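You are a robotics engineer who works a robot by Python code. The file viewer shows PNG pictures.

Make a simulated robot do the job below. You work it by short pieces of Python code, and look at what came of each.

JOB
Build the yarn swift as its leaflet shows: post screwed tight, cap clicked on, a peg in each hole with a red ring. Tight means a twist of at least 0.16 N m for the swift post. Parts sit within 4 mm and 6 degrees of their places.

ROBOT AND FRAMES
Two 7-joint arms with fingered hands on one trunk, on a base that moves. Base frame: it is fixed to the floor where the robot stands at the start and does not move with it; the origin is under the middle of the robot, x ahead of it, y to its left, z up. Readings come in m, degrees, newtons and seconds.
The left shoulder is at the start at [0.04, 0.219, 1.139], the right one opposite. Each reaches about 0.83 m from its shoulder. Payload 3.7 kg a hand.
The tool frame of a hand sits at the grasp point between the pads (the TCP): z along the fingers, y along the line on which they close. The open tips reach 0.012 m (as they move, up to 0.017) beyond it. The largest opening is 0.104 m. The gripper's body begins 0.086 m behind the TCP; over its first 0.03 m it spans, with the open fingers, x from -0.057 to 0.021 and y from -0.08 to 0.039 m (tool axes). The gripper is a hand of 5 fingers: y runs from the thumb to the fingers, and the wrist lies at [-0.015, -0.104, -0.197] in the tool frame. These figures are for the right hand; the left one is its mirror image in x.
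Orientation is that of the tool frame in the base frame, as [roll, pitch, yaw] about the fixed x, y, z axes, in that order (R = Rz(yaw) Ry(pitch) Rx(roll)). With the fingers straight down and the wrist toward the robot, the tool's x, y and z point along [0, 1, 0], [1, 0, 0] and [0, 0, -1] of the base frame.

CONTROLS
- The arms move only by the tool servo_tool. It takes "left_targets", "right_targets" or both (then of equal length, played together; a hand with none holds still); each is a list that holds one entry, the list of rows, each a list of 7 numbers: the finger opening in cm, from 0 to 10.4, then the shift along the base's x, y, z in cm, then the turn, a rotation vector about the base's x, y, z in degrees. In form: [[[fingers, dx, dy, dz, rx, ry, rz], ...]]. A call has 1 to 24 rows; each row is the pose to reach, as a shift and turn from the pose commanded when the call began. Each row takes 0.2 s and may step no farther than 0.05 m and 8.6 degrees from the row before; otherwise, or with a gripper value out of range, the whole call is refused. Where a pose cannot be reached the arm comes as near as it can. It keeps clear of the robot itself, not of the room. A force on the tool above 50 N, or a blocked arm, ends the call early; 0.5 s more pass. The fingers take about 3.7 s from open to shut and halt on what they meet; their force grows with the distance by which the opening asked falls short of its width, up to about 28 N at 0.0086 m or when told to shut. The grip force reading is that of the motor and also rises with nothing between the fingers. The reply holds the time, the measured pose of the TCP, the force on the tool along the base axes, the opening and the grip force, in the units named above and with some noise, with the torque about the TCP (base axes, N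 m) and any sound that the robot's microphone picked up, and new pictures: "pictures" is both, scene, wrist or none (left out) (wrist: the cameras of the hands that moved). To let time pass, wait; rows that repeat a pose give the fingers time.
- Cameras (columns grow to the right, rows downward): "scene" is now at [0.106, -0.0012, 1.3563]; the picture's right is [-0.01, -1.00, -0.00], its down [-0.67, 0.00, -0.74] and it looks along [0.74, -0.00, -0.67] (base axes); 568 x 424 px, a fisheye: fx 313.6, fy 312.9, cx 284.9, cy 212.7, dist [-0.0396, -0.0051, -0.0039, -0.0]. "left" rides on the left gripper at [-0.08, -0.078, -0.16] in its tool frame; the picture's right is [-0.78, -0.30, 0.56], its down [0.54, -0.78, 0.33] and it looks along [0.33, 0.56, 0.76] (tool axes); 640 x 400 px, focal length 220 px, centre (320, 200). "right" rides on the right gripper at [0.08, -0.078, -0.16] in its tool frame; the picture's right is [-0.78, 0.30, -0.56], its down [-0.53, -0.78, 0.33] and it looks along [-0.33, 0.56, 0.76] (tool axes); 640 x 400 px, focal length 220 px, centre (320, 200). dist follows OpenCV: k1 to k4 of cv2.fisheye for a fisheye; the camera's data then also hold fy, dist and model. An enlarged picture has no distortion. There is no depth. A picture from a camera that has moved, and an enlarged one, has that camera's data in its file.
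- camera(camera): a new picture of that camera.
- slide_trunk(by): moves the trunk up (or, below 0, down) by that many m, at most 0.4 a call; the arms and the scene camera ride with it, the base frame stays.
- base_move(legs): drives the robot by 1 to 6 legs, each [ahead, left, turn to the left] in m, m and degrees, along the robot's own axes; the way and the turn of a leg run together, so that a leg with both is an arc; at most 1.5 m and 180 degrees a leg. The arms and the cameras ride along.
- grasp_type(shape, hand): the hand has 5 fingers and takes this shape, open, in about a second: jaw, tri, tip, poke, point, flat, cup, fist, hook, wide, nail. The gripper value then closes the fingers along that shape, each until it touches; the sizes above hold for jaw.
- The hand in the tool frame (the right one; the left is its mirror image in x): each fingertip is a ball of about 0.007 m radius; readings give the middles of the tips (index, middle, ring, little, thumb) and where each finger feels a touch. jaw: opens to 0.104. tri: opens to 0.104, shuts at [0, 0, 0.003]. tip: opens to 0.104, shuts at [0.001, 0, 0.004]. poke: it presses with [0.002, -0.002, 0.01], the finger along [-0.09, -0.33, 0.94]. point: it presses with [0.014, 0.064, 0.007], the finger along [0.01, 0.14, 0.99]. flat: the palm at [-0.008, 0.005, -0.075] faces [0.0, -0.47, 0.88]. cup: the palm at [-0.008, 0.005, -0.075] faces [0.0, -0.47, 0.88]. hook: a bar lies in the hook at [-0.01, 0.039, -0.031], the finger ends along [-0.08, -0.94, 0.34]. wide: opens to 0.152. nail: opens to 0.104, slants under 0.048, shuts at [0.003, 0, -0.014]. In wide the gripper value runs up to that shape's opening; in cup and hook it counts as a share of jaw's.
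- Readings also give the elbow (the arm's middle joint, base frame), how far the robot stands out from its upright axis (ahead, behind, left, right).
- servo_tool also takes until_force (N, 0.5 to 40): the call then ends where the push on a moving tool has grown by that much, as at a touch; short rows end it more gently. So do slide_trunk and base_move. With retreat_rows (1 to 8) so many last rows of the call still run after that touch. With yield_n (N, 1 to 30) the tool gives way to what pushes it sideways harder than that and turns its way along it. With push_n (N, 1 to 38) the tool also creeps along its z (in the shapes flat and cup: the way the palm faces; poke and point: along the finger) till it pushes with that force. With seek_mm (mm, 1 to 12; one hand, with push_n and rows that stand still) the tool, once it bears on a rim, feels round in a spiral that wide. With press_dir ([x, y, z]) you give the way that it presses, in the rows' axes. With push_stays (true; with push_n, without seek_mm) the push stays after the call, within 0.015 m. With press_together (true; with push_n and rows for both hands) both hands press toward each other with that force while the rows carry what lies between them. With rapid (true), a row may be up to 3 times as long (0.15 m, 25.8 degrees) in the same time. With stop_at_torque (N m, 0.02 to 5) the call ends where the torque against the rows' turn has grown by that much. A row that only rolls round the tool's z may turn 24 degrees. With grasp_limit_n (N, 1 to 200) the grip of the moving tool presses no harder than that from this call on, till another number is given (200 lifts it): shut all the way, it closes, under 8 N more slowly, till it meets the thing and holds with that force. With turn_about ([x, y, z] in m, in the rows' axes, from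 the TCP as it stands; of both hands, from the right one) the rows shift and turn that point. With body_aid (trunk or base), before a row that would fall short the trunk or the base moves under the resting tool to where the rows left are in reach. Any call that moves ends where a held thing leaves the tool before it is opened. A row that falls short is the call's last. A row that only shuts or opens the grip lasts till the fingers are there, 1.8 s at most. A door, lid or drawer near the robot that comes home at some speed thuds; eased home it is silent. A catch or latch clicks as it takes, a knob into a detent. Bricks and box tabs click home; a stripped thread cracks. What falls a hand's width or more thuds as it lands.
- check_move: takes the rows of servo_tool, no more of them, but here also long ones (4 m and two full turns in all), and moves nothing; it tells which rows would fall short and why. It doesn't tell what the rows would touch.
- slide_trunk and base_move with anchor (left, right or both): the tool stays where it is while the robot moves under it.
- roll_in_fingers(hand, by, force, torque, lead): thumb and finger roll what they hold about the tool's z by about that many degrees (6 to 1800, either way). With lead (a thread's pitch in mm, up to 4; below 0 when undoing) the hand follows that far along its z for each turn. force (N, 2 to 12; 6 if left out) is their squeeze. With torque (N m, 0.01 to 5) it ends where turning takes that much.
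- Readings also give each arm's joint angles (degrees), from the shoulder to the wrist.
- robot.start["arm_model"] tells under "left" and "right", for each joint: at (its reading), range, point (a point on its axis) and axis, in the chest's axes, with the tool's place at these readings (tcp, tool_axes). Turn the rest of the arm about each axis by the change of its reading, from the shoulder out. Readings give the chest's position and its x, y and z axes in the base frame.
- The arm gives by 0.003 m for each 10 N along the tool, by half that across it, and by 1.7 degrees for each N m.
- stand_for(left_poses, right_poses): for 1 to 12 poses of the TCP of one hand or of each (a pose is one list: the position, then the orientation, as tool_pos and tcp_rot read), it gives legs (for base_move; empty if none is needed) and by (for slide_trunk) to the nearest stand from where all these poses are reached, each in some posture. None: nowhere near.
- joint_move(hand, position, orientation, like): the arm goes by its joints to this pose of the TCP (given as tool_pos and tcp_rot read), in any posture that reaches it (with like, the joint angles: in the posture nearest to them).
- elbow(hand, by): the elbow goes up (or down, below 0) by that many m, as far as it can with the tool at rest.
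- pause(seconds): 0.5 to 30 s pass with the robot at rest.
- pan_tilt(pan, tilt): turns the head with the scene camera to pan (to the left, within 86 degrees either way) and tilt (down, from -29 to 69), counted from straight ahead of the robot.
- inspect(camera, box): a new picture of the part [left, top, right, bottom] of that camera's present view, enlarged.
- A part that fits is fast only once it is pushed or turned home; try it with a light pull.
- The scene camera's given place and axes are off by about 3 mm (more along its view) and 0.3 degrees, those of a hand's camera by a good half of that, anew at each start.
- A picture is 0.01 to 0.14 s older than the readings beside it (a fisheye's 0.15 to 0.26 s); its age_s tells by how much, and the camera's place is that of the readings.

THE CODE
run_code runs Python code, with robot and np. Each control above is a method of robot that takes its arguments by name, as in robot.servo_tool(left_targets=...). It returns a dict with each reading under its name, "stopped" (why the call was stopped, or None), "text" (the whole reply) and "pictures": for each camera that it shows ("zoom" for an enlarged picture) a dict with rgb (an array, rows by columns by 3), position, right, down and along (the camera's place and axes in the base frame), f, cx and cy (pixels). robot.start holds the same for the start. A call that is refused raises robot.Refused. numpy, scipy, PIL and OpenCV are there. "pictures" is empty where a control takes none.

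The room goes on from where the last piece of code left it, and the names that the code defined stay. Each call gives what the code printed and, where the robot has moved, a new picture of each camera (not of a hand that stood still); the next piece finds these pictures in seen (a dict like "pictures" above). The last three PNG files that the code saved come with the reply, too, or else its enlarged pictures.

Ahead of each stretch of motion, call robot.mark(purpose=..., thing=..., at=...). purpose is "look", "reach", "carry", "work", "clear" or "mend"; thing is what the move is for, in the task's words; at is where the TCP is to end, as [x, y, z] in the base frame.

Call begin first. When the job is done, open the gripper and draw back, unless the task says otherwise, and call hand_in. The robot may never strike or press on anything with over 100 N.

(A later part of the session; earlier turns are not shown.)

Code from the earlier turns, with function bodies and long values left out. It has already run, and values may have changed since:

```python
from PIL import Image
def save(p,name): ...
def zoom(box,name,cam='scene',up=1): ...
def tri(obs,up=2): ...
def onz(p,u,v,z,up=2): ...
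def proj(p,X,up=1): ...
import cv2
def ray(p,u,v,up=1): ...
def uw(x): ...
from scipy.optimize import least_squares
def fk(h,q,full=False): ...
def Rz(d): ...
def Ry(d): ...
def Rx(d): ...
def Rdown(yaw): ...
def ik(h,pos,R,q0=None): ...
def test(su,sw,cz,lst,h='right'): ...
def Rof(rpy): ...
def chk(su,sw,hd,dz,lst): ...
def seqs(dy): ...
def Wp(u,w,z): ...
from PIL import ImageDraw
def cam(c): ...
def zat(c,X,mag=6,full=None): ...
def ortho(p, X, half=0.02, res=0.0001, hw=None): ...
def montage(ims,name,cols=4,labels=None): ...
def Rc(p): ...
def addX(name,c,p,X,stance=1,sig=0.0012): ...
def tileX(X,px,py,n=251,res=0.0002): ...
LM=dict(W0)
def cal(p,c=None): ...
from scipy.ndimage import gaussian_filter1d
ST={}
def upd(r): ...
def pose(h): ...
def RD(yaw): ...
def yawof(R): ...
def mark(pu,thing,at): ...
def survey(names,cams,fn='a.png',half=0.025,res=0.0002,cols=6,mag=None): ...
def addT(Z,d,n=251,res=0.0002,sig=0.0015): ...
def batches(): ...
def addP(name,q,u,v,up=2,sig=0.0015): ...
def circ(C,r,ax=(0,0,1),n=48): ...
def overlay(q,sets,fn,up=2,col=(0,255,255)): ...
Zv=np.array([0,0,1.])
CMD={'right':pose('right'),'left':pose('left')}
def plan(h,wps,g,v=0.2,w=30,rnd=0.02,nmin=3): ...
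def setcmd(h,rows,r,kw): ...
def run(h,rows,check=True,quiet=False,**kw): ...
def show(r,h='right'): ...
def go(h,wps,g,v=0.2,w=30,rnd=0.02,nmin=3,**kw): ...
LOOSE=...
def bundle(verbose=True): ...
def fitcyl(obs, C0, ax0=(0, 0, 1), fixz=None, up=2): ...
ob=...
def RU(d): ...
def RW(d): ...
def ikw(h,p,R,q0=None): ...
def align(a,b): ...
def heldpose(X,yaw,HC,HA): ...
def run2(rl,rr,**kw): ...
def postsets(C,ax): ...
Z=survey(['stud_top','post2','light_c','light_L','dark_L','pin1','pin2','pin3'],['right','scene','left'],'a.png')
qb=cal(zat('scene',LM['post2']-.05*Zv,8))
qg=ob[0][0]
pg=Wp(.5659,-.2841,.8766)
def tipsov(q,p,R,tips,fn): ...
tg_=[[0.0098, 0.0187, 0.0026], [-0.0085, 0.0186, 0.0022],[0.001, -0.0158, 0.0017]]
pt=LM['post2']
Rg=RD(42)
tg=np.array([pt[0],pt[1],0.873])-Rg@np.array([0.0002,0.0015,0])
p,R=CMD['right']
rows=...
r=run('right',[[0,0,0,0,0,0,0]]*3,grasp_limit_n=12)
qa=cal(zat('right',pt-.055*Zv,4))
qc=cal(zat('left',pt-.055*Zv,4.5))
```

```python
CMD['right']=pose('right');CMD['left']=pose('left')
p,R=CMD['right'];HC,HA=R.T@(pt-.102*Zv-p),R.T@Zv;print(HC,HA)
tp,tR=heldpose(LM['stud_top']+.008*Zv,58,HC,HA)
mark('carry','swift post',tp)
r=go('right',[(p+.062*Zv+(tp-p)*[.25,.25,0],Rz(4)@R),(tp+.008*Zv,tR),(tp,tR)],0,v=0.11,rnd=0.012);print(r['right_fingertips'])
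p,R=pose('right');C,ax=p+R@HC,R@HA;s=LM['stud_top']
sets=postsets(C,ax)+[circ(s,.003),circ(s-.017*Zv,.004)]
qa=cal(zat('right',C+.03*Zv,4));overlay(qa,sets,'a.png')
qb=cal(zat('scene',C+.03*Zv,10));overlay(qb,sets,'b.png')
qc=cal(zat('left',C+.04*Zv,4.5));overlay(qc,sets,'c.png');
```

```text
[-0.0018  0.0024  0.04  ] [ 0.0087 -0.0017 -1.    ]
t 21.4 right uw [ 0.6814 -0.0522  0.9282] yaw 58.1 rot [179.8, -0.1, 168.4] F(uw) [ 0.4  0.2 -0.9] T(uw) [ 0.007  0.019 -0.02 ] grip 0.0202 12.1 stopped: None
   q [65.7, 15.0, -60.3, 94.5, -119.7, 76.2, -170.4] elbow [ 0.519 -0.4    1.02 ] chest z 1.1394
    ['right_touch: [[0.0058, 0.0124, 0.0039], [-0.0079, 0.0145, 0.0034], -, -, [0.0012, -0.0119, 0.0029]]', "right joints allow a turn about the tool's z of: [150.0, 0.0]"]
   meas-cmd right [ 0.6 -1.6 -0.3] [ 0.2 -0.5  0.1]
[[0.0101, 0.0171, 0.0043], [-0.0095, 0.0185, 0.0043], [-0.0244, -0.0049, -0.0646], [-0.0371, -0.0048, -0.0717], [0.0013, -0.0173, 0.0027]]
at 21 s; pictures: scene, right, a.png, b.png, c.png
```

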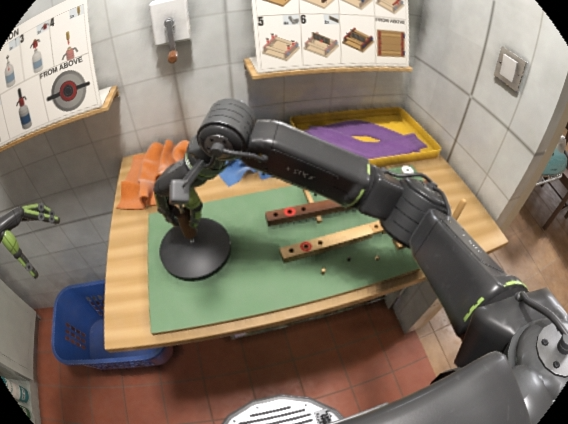

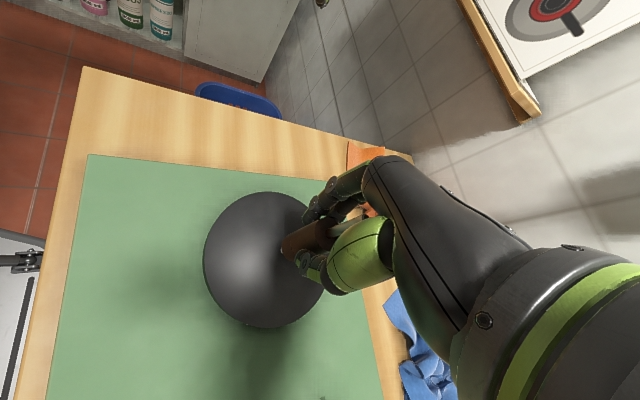

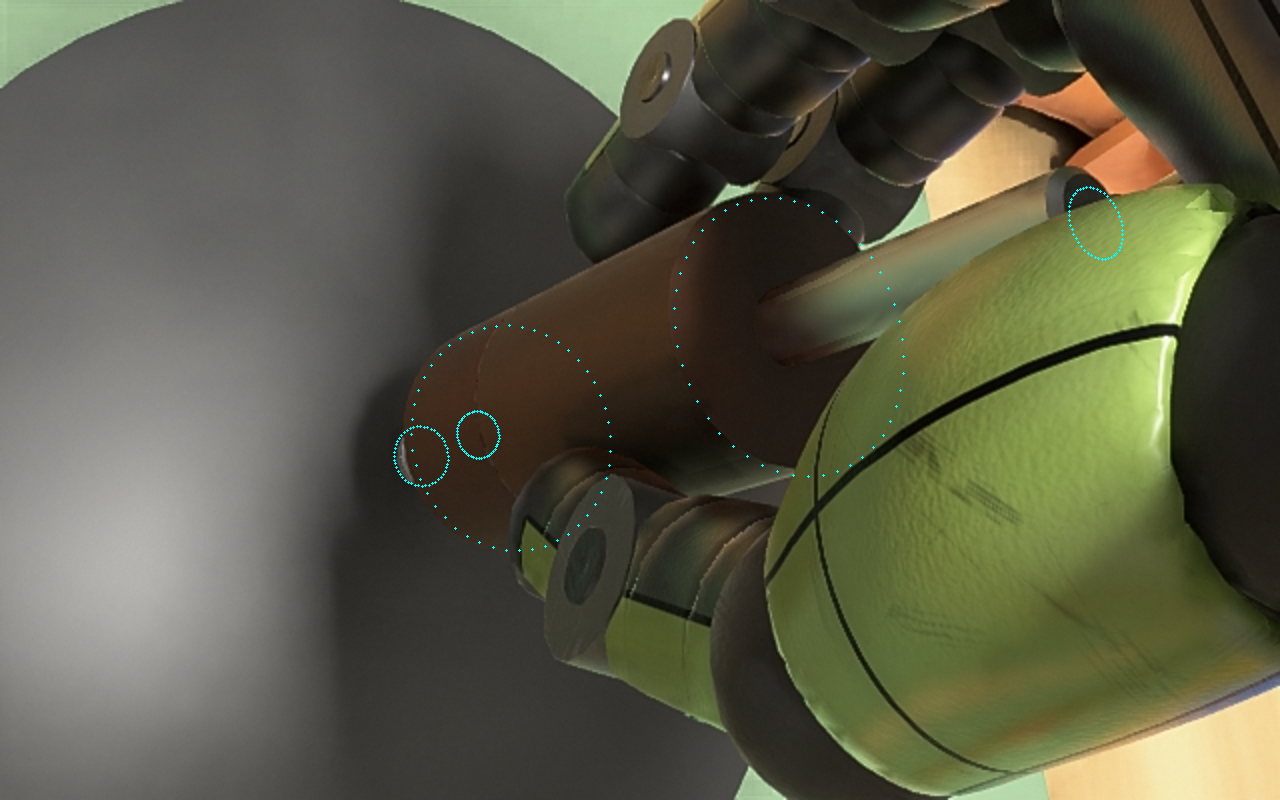

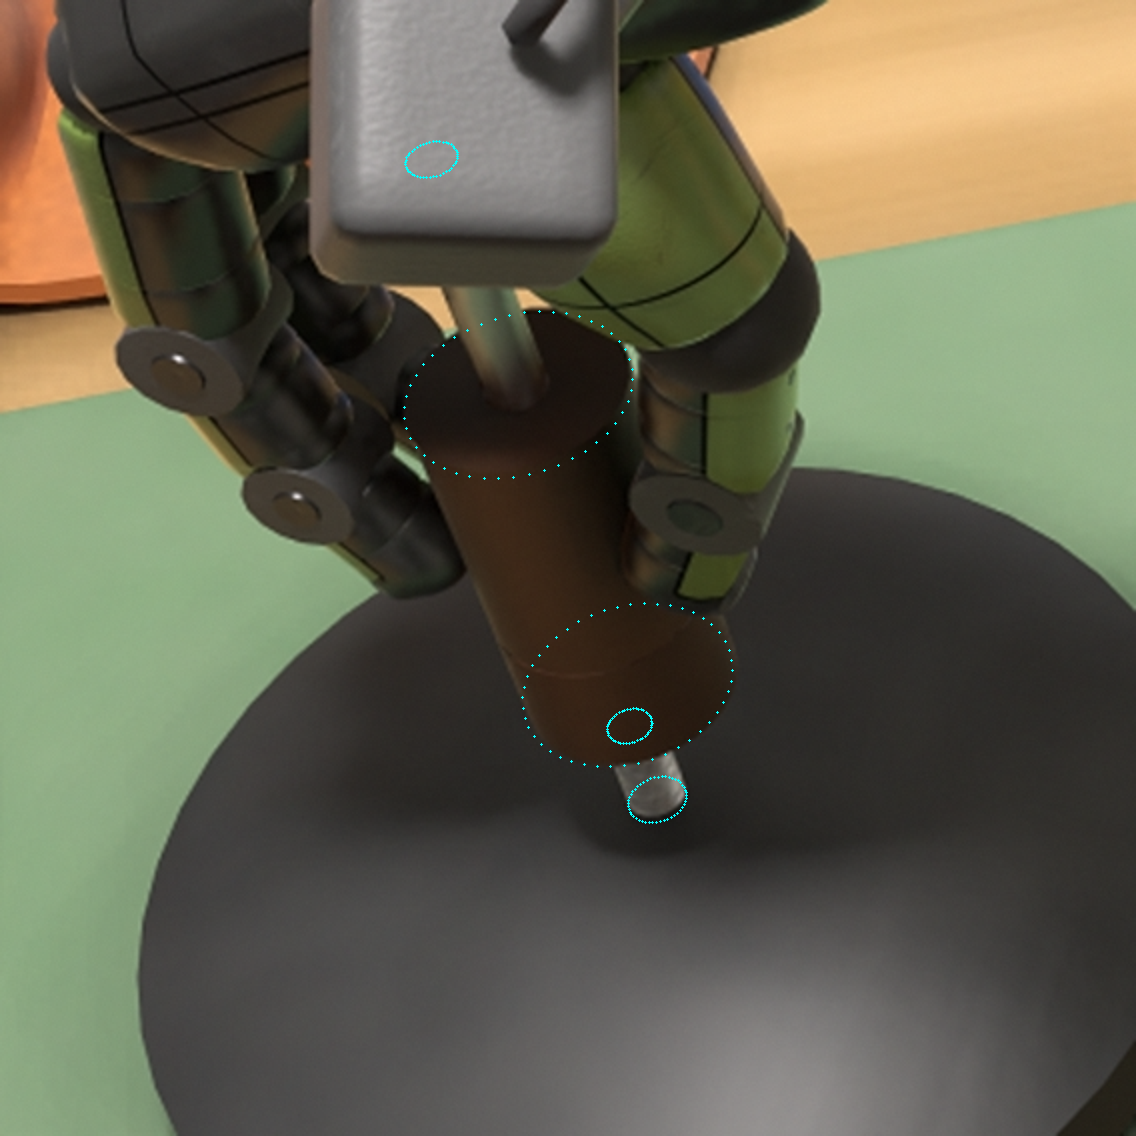

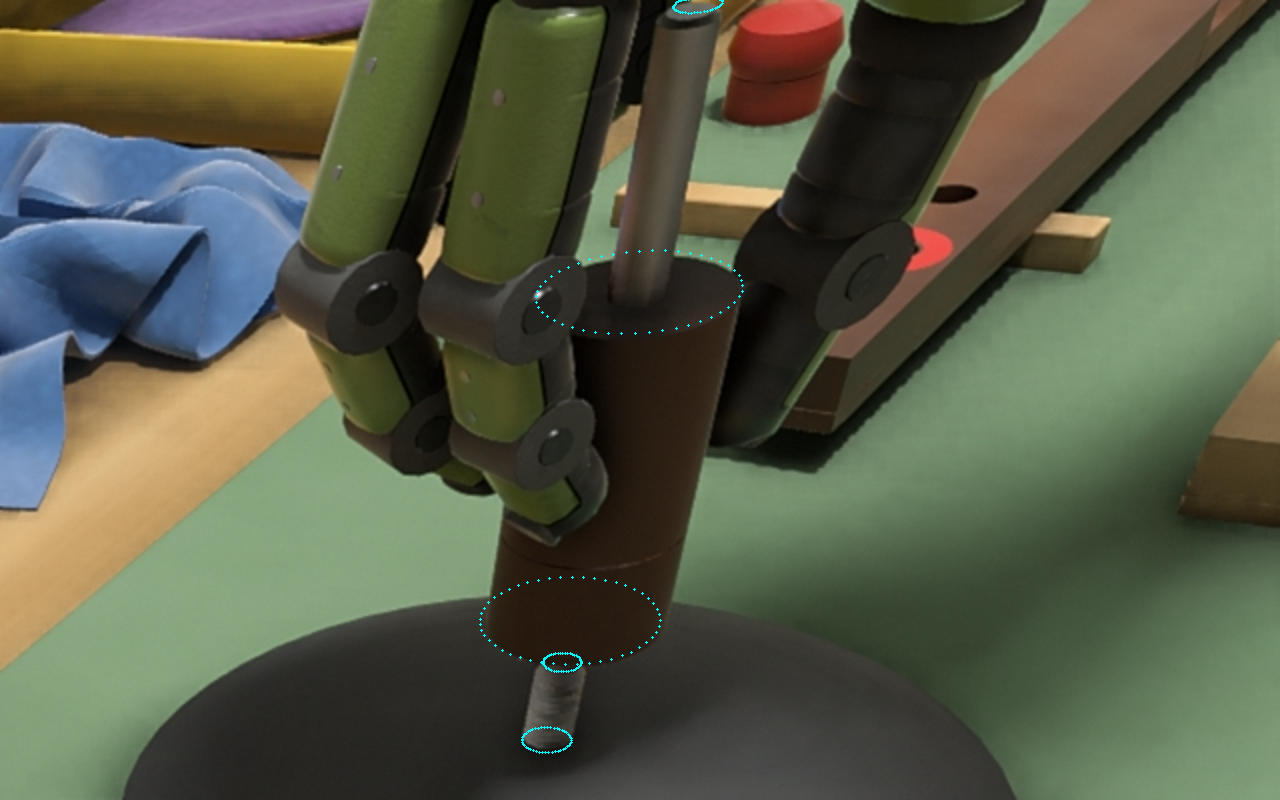

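```python
from scipy.ndimage import map_coordinates
def edge(q,X,N,rng):
    # strongest edge along 3D direction N through X, within +-rng; returns pixel, strength
    t=np.linspace(-rng,rng,61);uv=proj(q,X+t[:,None]*N)
    if uv.min()<2 or uv[:,0].max()>q['rgb'].shape[1]-2 or uv[:,1].max()>q['rgb'].shape[0]-2:return None
    if 'g' not in q:q['g']=cv2.GaussianBlur(np.sqrt(q['rgb'].astype(np.float32)*255),(0,0),0.8)
    pr=np.array([map_coordinates(q['g'][...,c],[uv[:,1]-.5,uv[:,0]-.5],order=1) for c in range(3)])
    step=np.linalg.norm(uv[-1]-uv[0])/60
    g=np.linalg.norm(gaussian_filter1d(pr,max(0.6/step,0.5),axis=1,order=1,mode='nearest'),axis=0)/step
    i=np.argmax(g*np.exp(-0.5*(t/rng)**2))
    if i in(0,60) or g[i]<2.5:return None
    return uv[i]
def sidepts(q,C,ax,r,h0,h1,sides=(1,-1),rng=.002,n=10):
    out=[]
    for h in np.linspace(h0,h1,n):
        c=C+ax*h;d=c-q['position'];nn=np.cross(d,ax);nn/=np.linalg.norm(nn)
        for s in sides:
            e=edge(q,c+s*r*nn,nn,rng)
            if e is not None:out.append(e)
    return (q,'s',0,r,out)
def rimpts(q,C,ax,r,h,a0=-80,a1=80,rng=.002,n=14):
    c=C+ax*h;d=q['position']-c;e1=d-ax*(d@ax);e1/=np.linalg.norm(e1);e2=np.cross(ax,e1);out=[]
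    for a in np.radians(np.linspace(a0,a1,n)):
        nn=np.cos(a)*e1+np.sin(a)*e2;e=edge(q,c+r*nn,nn,rng)
        if e is not None:out.append(e)
    return (q,'c',h,r,out)
def fitauto(mk,C,ax,fixax=False,fixz=None,it=(.0025,.001),pr=True):
    for rng in it:
        obs=mk(C,ax,rng)
        rays=[(kind,h,r,q['position'],np.array([ray(q,u,v)[1] for u,v in uvs])) for q,kind,h,r,uvs in obs if len(uvs)]
        def f(x):
            Cc=x[:3]/1000;a=np.array([x[3]/50,x[4]/50,1.]);a/=np.linalg.norm(a);out=[]
            for kind,h,r,o,d in rays:
                if kind=='s':
                    n=np.cross(d,a);n/=np.linalg.norm(n,axis=1)[:,None];out+=list(abs(n@(o-Cc))-r)
                else:
                    c=Cc+a*h;X=o+d*(((c-o)@a)/(d@a))[:,None];out+=list((np.linalg.norm(X-c,axis=1)-r)*0.7)
            out.append((Cc[2]-(C[2] if fixz is None else fixz))*(0.03 if fixz is None else 30))
            out+=list((a-ax)[:2]*(5 if fixax else 0.002))
            return np.array(out)*1000
        s=least_squares(f,np.r_[C*1000,ax[:2]/ax[2]*50],loss='soft_l1',f_scale=0.15);C=s.x[:3]/1000;ax=np.array([s.x[3]/50,s.x[4]/50,1.]);ax/=np.linalg.norm(ax)
    if pr:print('fit',uw(C),'tilt uw deg',np.degrees(uw(ax)[:2]).round(2),'n',len(s.fun),'med res',np.median(abs(s.fun)).round(2),'out',(abs(s.fun)>.5).sum())
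    return C,ax,obs
def showfit(obs,fn,extra=[]):
    qs=[];[qs.append(o[0]) for o in obs if not any(o[0] is x for x in qs)];ims=[]
    for q in qs:
        im=Image.fromarray(np.clip(255*(q['rgb']/255.)**0.7,0,255).astype(np.uint8));d=ImageDraw.Draw(im)
        for s in extra:
            for u,v in proj(q,np.atleast_2d(s)):d.point((u,v),fill=(0,255,255))
        for o in obs:
            if o[0] is q:
                for u,v in o[4]:d.ellipse([u-1.5,v-1.5,u+1,v+1],fill=(255,0,255))
        ims.append(np.array(im))
    montage(ims,fn,2)
def mkpost(C,ax,g):return [rimpts(qa,C,ax,.014,0,-80,60,g),sidepts(qa,C,ax,.014,.002,.055,(-1,),g),sidepts(qa,C,ax,.004,.075,.098,(-1,),g),rimpts(qb,C,ax,.014,0,rng=g),sidepts(qb,C,ax,.014,.001,.012,rng=g,n=5),sidepts(qb,C,ax,.004,.066,.078,rng=g,n=5),rimpts(qc,C,ax,.014,0,rng=g),sidepts(qc,C,ax,.014,.002,.015,rng=g,n=6),sidepts(qc,C,ax,.004,.068,.098,rng=g)]
C,ax,ob=fitauto(mkpost,C,ax)
def mkstud(C,ax,g):return [sidepts(qb,C,ax,.004,-.015,-.010,rng=g,n=6),sidepts(qc,C,ax,.004,-.015,-.003,rng=g)]
S_,_,ob2=fitauto(mkstud,s,Zv,True,s[2],it=(.0015,.001))
showfit(ob+ob2,'a.png')
print(uw(C-S_)*1000,R.T@(C-p),R.T@ax)
```

```text
fit [ 0.6833 -0.0511  0.8883] tilt uw deg [0.22 0.89] n 117 med res 0.14 out 16
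fit [ 0.6834 -0.0495  0.8804] tilt uw deg [-0. -0.] n 35 med res 0.06 out 0
[-0.0778 -1.6276  7.8616] [-0.0011  0.0017  0.0399] [ 0.0067  0.0186 -0.9998]
at 21 s; pictures: a.png
```

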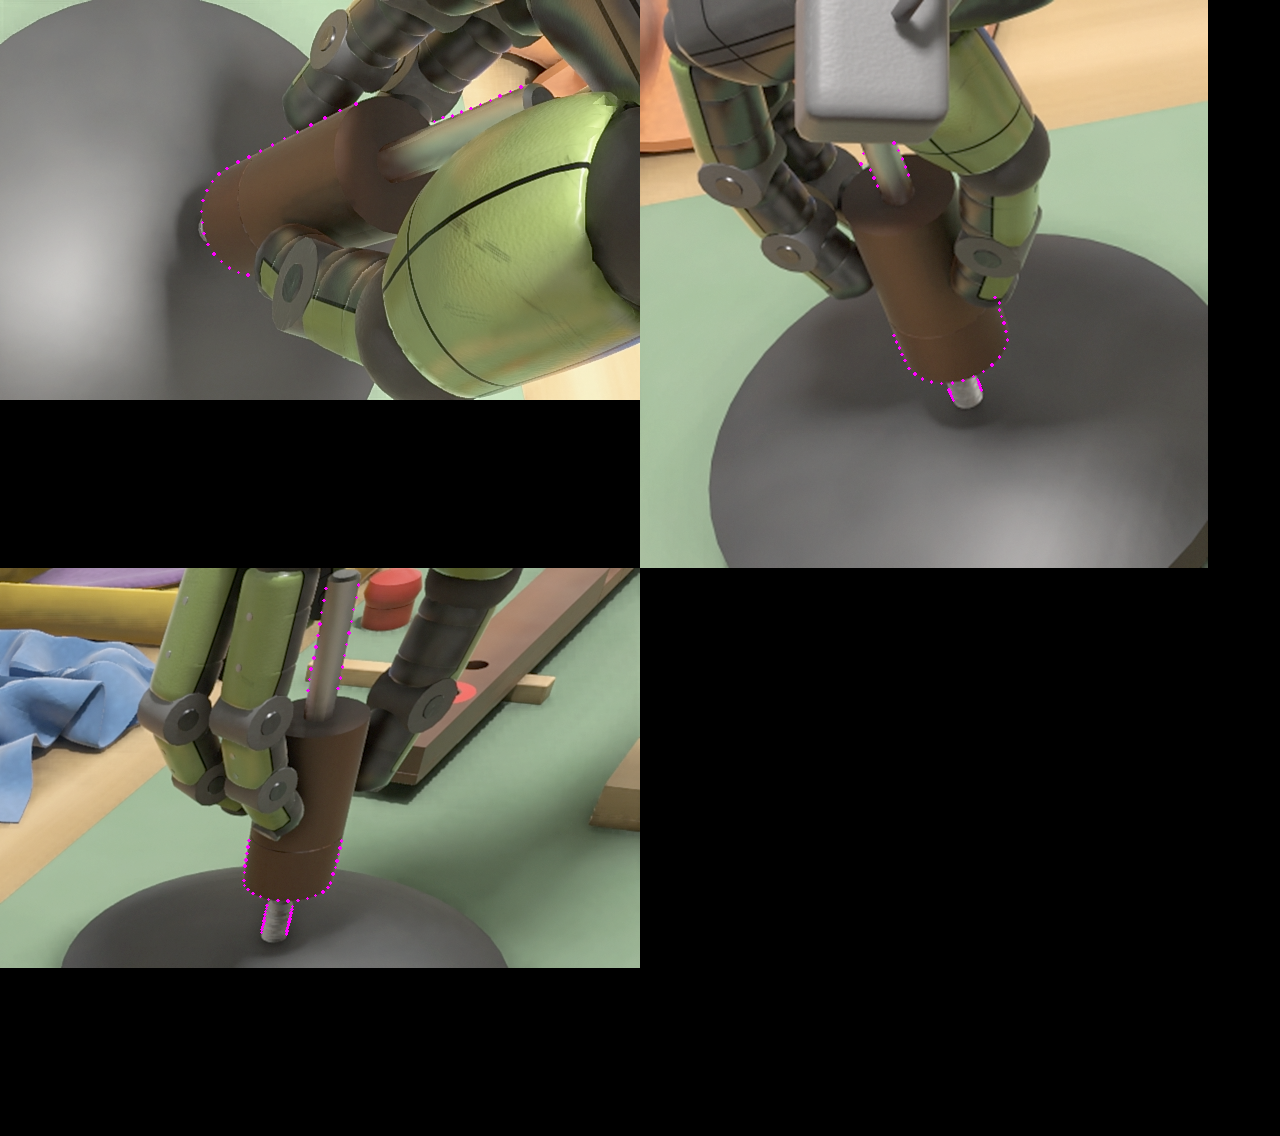

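```python
HC,HA=R.T@(C-p),R.T@ax;CMD['right']=pose('right');AX=S_.copy()
a=heldpose(AX+.003*Zv,56,HC,HA);b=heldpose(AX-.017*Zv,56,HC,HA)
mark('carry','swift post',b[0])
r=go('right',[a,b],0,v=0.013,w=6,rnd=0,until_force=3.5);print(r['right_fingertips'])
def lookpost():
    global qa,qb,qc
    p,R=pose('right');C,ax=p+R@HC,R@HA
    sets=postsets(C,ax)+[circ(AX-.0165*Zv,.004)]
    qa=cal(zat('right',C+.03*Zv,4));qb=cal(zat('scene',C+.03*Zv,10));qc=cal(zat('left',C+.045*Zv,4.5))
    montage([overlay(q,sets,None,1) for q in(qa,qb,qc)],'a.png',2);print('model',uw(C-AX)*1000);return C,ax
C,ax=lookpost()
```

```text
t 24.2 right uw [ 0.6823 -0.0509  0.9098] yaw 56.1 rot [179.3, -0.3, 166.4] F(uw) [-1.7  0.3  1.1] T(uw) [-0.018  0.039 -0.02 ] grip 0.0207 12.0 stopped: stopped in row 11 (right hand): the force on the tool changed by as much as was asked; the commanded pose now lies on the row's line, as far along as the tool got
   q [63.6, 15.4, -61.6, 94.9, -122.6, 73.7, -168.4] elbow [ 0.512 -0.4    1.01 ] chest z 1.1392
    ['right_touch: [[0.0059, 0.0129, 0.0047], [-0.0081, 0.0128, 0.0035], -, -, [0.0004, -0.0135, 0.003]]', "right joints allow a turn about the tool's z of: [150.0, 0.0]", "stopped in row 11 (right hand): the force on the tool changed by as much as was asked; the commanded pose now lies on the row's line, as far along as the tool got"]
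[[0.0091, 0.0153, 0.0042], [-0.0095, 0.0185, 0.0043], [-0.0251, -0.0047, -0.0652], [-0.0371, -0.0048, -0.0717], [0.0006, -0.0182, 0.0034]]
model [  0.9323  -0.058  -10.5238]
at 24 s; pictures: scene, right, a.png
```

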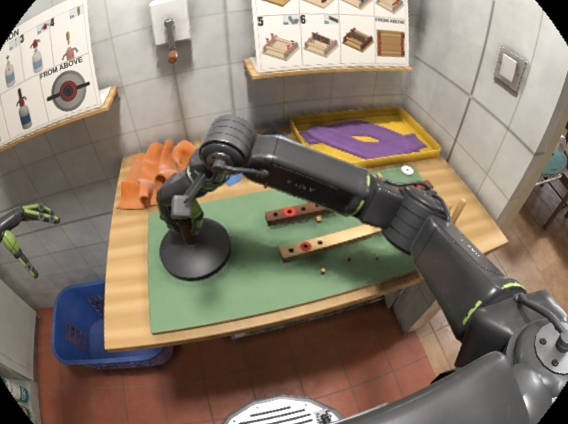

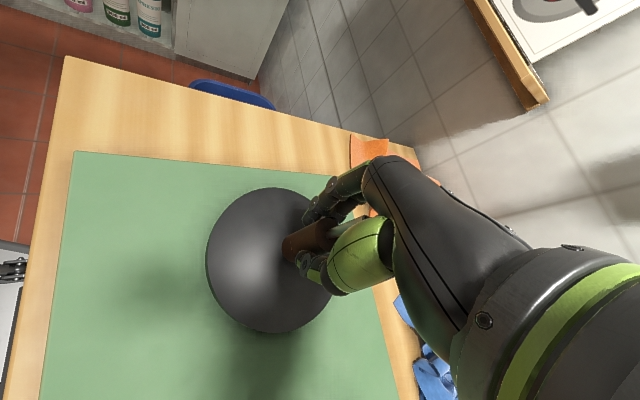

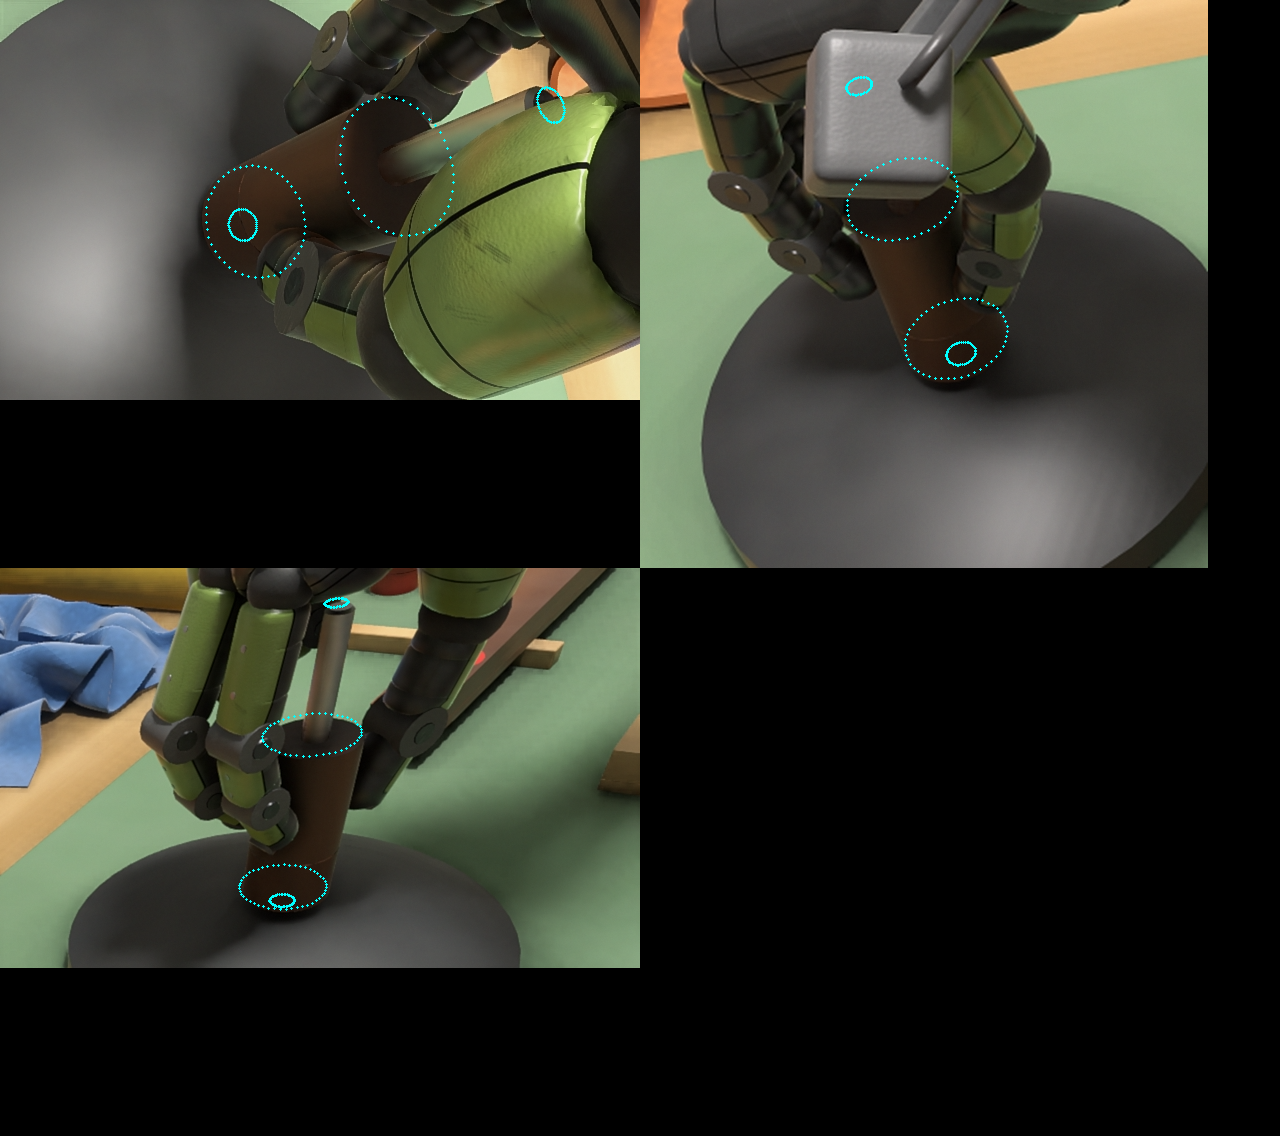

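```python
def pinz(c='left',z0=None,show=True):
    z0=z0 or PZ[-1];X=np.array([AX[0],AX[1],z0]);zs=[]
    for i in range(3):
        q=cal(zat(c,X,9));o=rimpts(q,X,Zv,.003,0,150,210,rng=.005,n=7)
        for u,v in o[4]:
            oo,d=ray(q,u,v);dh=np.linalg.norm(d[:2]);L=np.linalg.norm((X-oo)[:2])+.0029;zs.append(oo[2]+d[2]*L/dh)
    z=np.median(zs);PZ.append(z);print('pin top z %.4f'%z,'sd %.2f'%(np.std(zs)*1000),len(zs))
    if show:X[2]=z;overlay(q,[circ(X,.003,n=20)],'b.png',1)
    return z
PZ=[0.9712];pinz()
def turn(deg,step=8.4,**kw):
    p,R=pose('right');CMD['right']=(p,R);n=int(np.ceil(abs(deg)/step))+1
    w=np.ones(n);w[0]=w[-1]=.5;a=np.cumsum(w)/w.sum()*deg
    ta=[float(AX[0]-p[0]),float(AX[1]-p[1]),0.]
    return run('right',[[0,0,0,0,0,0,float(x)] for x in a],turn_about=ta,**kw)
mark('work','swift post',pose('right')[0])
r=turn(-112,push_n=3,stop_at_torque=0.22);print(r['right_fingertips'])
C,ax=lookpost();pinz()
```

```text
pin top z 0.9710 sd 0.82 21
t 27.7 right uw [ 0.6825 -0.0475  0.9075] yaw -56.5 rot [178.9, -0.7, 53.8] F(uw) [ 3.8 -0.6  2.2] T(uw) [ 0.019 -0.007  0.03 ] grip 0.0213 11.5 stopped: None
   q [83.9, -10.2, -88.7, 70.8, -125.2, 116.5, -49.5] elbow [ 0.538 -0.257  1.107] chest z 1.1377
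    ['right_touch: [[0.0055, 0.0138, 0.0044], [-0.0059, 0.0145, 0.0045], -, -, [0.0011, -0.0123, 0.0026]]', "right joints allow a turn about the tool's z of: [30.0, -120.0]"]
[[0.0074, 0.0177, 0.0036], [-0.0085, 0.019, 0.0043], [-0.0251, -0.0047, -0.0652], [-0.0371, -0.0048, -0.0717], [0.0005, -0.0171, 0.0037]]
model [  0.0411  -0.4808 -12.8124]
numpy/_core/fromnumeric.py:3860: RuntimeWarning: Mean of empty slice.
  return _methods._mean(a, axis=axis, dtype=dtype,
numpy/_core/_methods.py:144: RuntimeWarning: invalid value encountered in scalar divide
  ret = ret.dtype.type(ret / rcount)
numpy/_core/_methods.py:222: RuntimeWarning: Degrees of freedom <= 0 for slice
  ret = _var(a, axis=axis, dtype=dtype, out=out, ddof=ddof,
numpy/_core/_methods.py:180: RuntimeWarning: invalid value encountered in divide
  arrmean = um.true_divide(arrmean, div, out=arrmean,
numpy/_core/_methods.py:214: RuntimeWarning: invalid value encountered in scalar divide
  ret = ret.dtype.type(ret / rcount)
pin top z nan sd nan 0
at 28 s; pictures: scene, right, a.png, b.png
```

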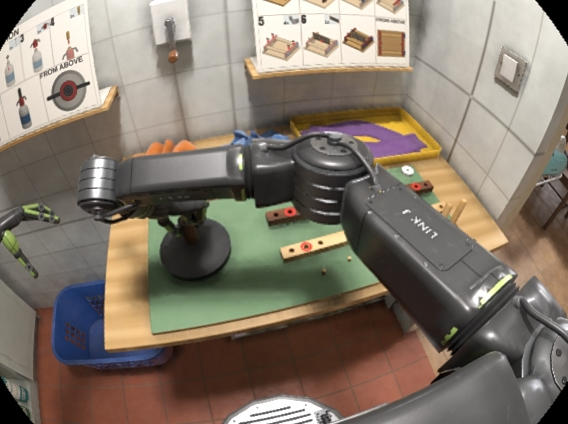

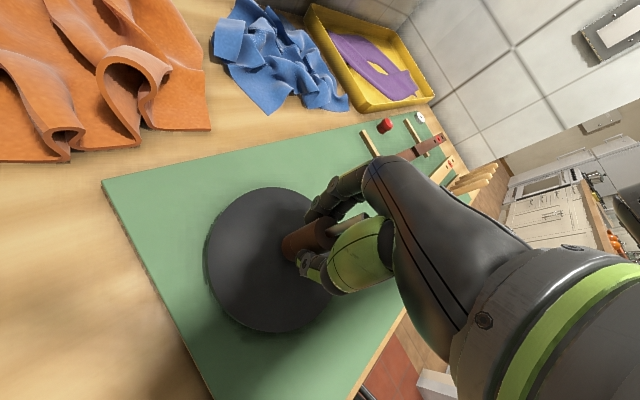

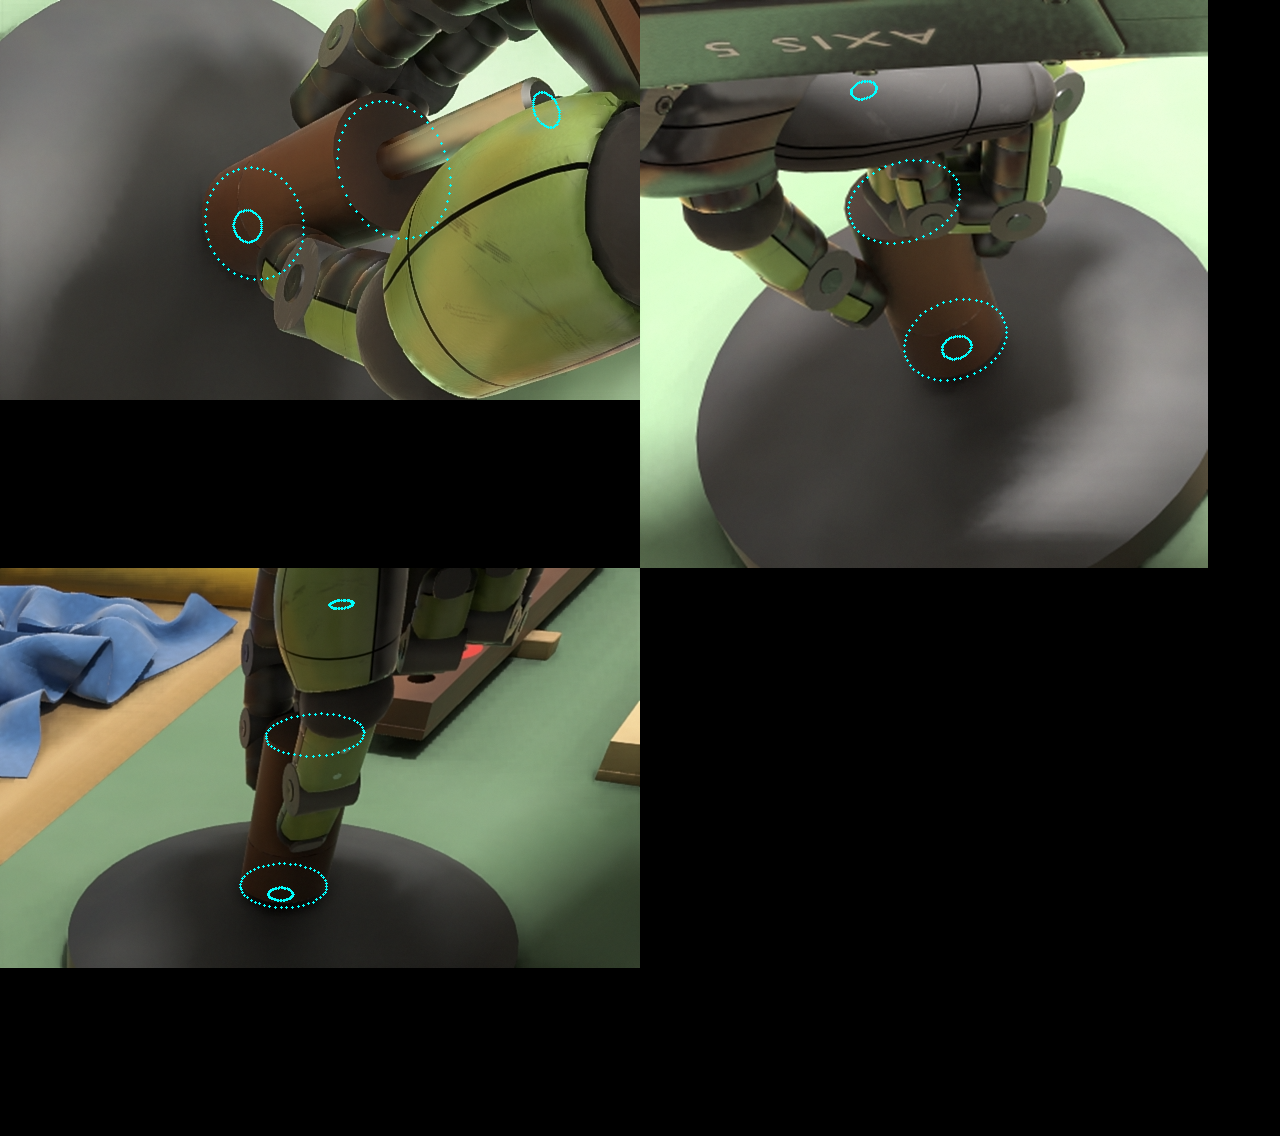

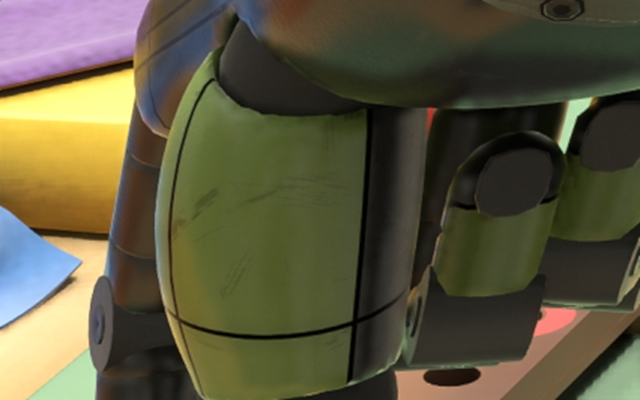

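```python
PZ.pop()
def postz():
    zs=[]
    for c,m in(('left',8),('left',8),('scene',12),('scene',12)):
        X=np.array([AX[0],AX[1],PZ[-1]-.102]);q=cal(zat(c,X+.01*Zv,m));o=rimpts(q,X,Zv,.014,0,-50,50,rng=.004,n=15);zz=[]
        for u,v in o[4]:
            oo,d=ray(q,u,v);e=(oo-X)[:2];a=d[:2]@d[:2];b=e@d[:2];t=(-b-np.sqrt(max(b*b-a*(e@e-.014**2),0)))/a;zz.append(oo[2]+t*d[2])
        print(c,np.round(np.percentile(zz,[25,50,75]),4) if zz else None,len(zz))
        if c=='left':Image.fromarray(np.clip(255*(q['rgb']/255.)**0.5,0,255).astype(np.uint8)).resize((1280,800),Image.BICUBIC).save('a.png')
postz()
Z=survey(['cap','washer','dark_c','dark_R','peg1','peg2','peg3','peg4','light_R'],['right','scene','left'],'b.png')
```

```text
left [0.8702 0.8702 0.8703] 14
left [0.8702 0.8702 0.8704] 15
scene [0.8694 0.8695 0.8696] 15
scene [0.8694 0.8695 0.8696] 15
at 28 s; pictures: a.png, b.png
```

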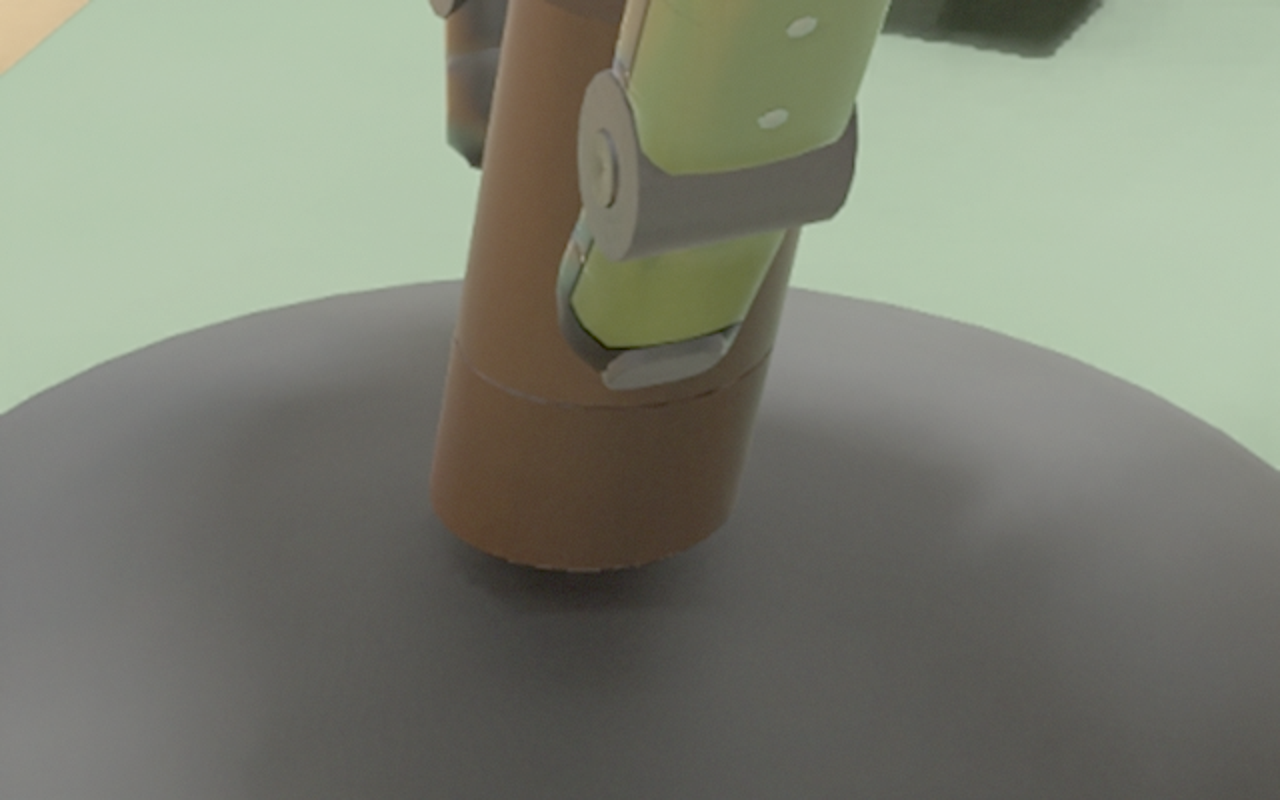

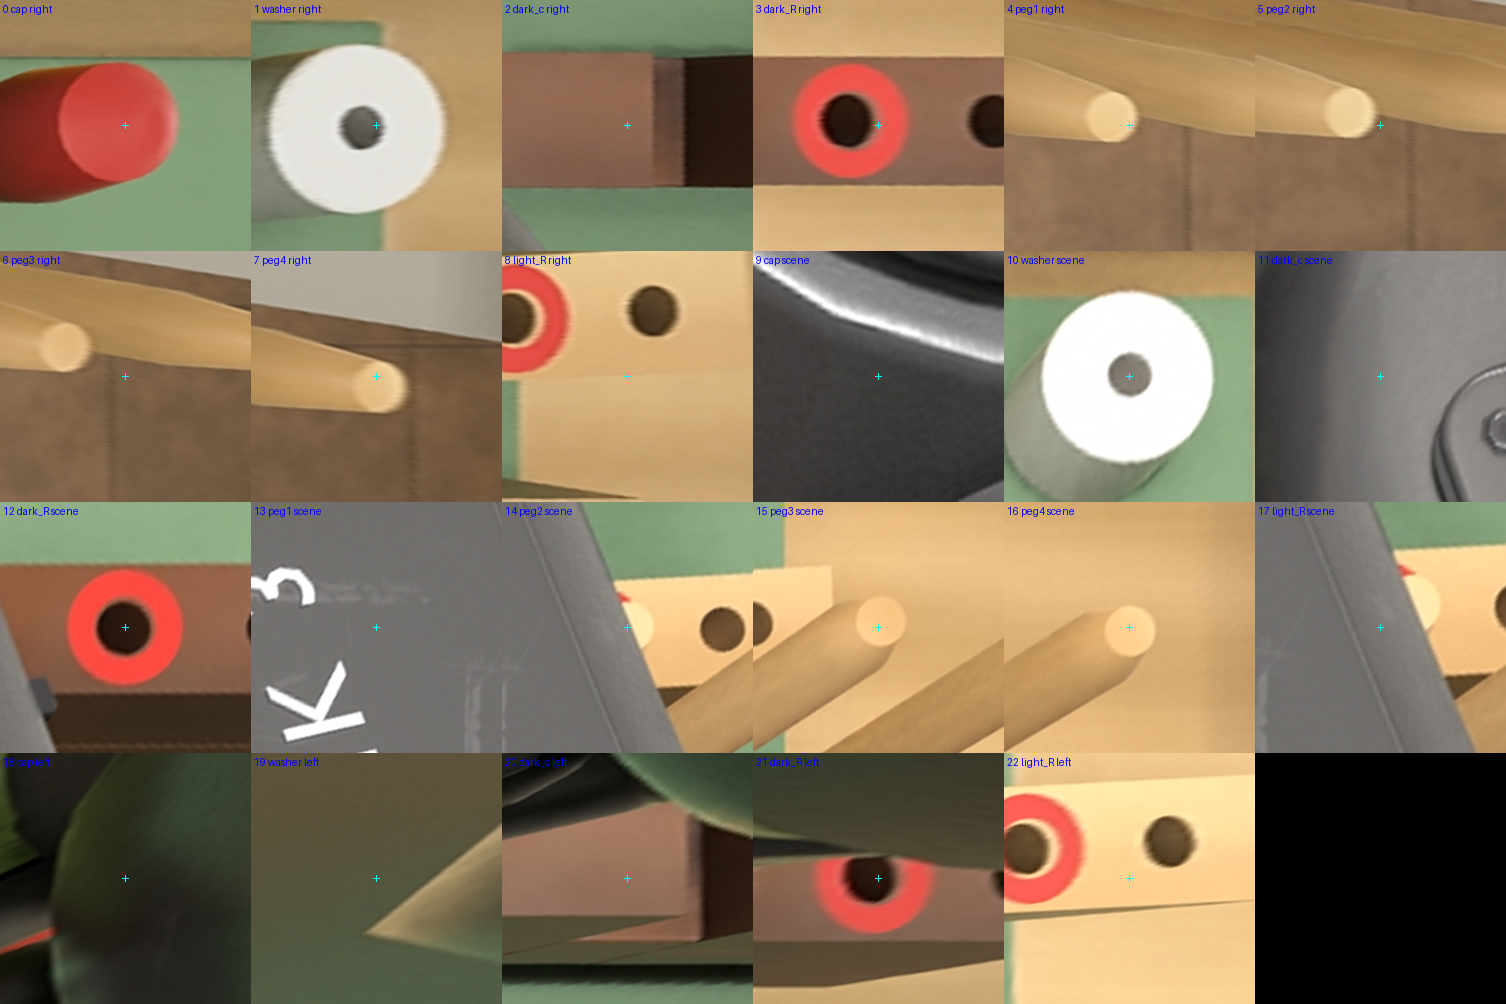

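```python
addT(Z,{0:(119,122),1:(357,128),3:(850.5,120.5),4:(1111.5,116.5),5:(1350,112),6:(65,347.5),7:(380,387),8:(513,318),10:(1127.5,377.5),12:(124.5,627),15:(881.5,621),16:(1130,630.5),22:(1028,848.5)},sig=0.002);batches()
CMD['right']=pose('right');p,R=CMD['right']
OFF=np.array([-0.0005,0.0018,0])
def onaxis(z,yaw):R=RD(yaw);return np.array([AX[0],AX[1],z])-R@OFF,R
t=onaxis(0.9095,52)
mark('work','swift post',t[0])
rows=[[3.8,0,0,0,0,0,0]]+plan('right',[onaxis(0.9085,0),t],3.8,w=40,rnd=0)
r=run('right',rows);print(r['right_fingertips'])
postz();pinz()
```

```text
t 32.9 right uw [ 0.683  -0.0501  0.9108] yaw 52.2 rot [-179.6, 0.1, 162.5] F(uw) [ 0.3 -0.2 -0.9] T(uw) [0.013 0.006 0.01 ] grip 0.0383 0.1 stopped: None
   q [90.3, 19.7, -95.7, 95.6, -108.3, 51.3, -149.5] elbow [ 0.538 -0.42   1.137] chest z 1.139
    ["right joints allow a turn about the tool's z of: [140.0, -10.0]"]
   meas-cmd right [1.2 0.5 1.3] [-0.4  0.   0.2]
[[0.0092, 0.0265, 0.0044], [-0.0088, 0.0264, 0.0043], [-0.0249, -0.0079, -0.055], [-0.0362, -0.0081, -0.0618], [-0.0003, -0.0274, 0.0026]]
left [0.87   0.8701 0.8702] 15
left [0.87   0.8701 0.8702] 15
scene [0.8657 0.8697 0.8699] 15
scene [0.8656 0.8697 0.8697] 15
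pin top z 0.9714 sd 1.21 21
at 33 s; pictures: scene, right, a.png, b.png
```

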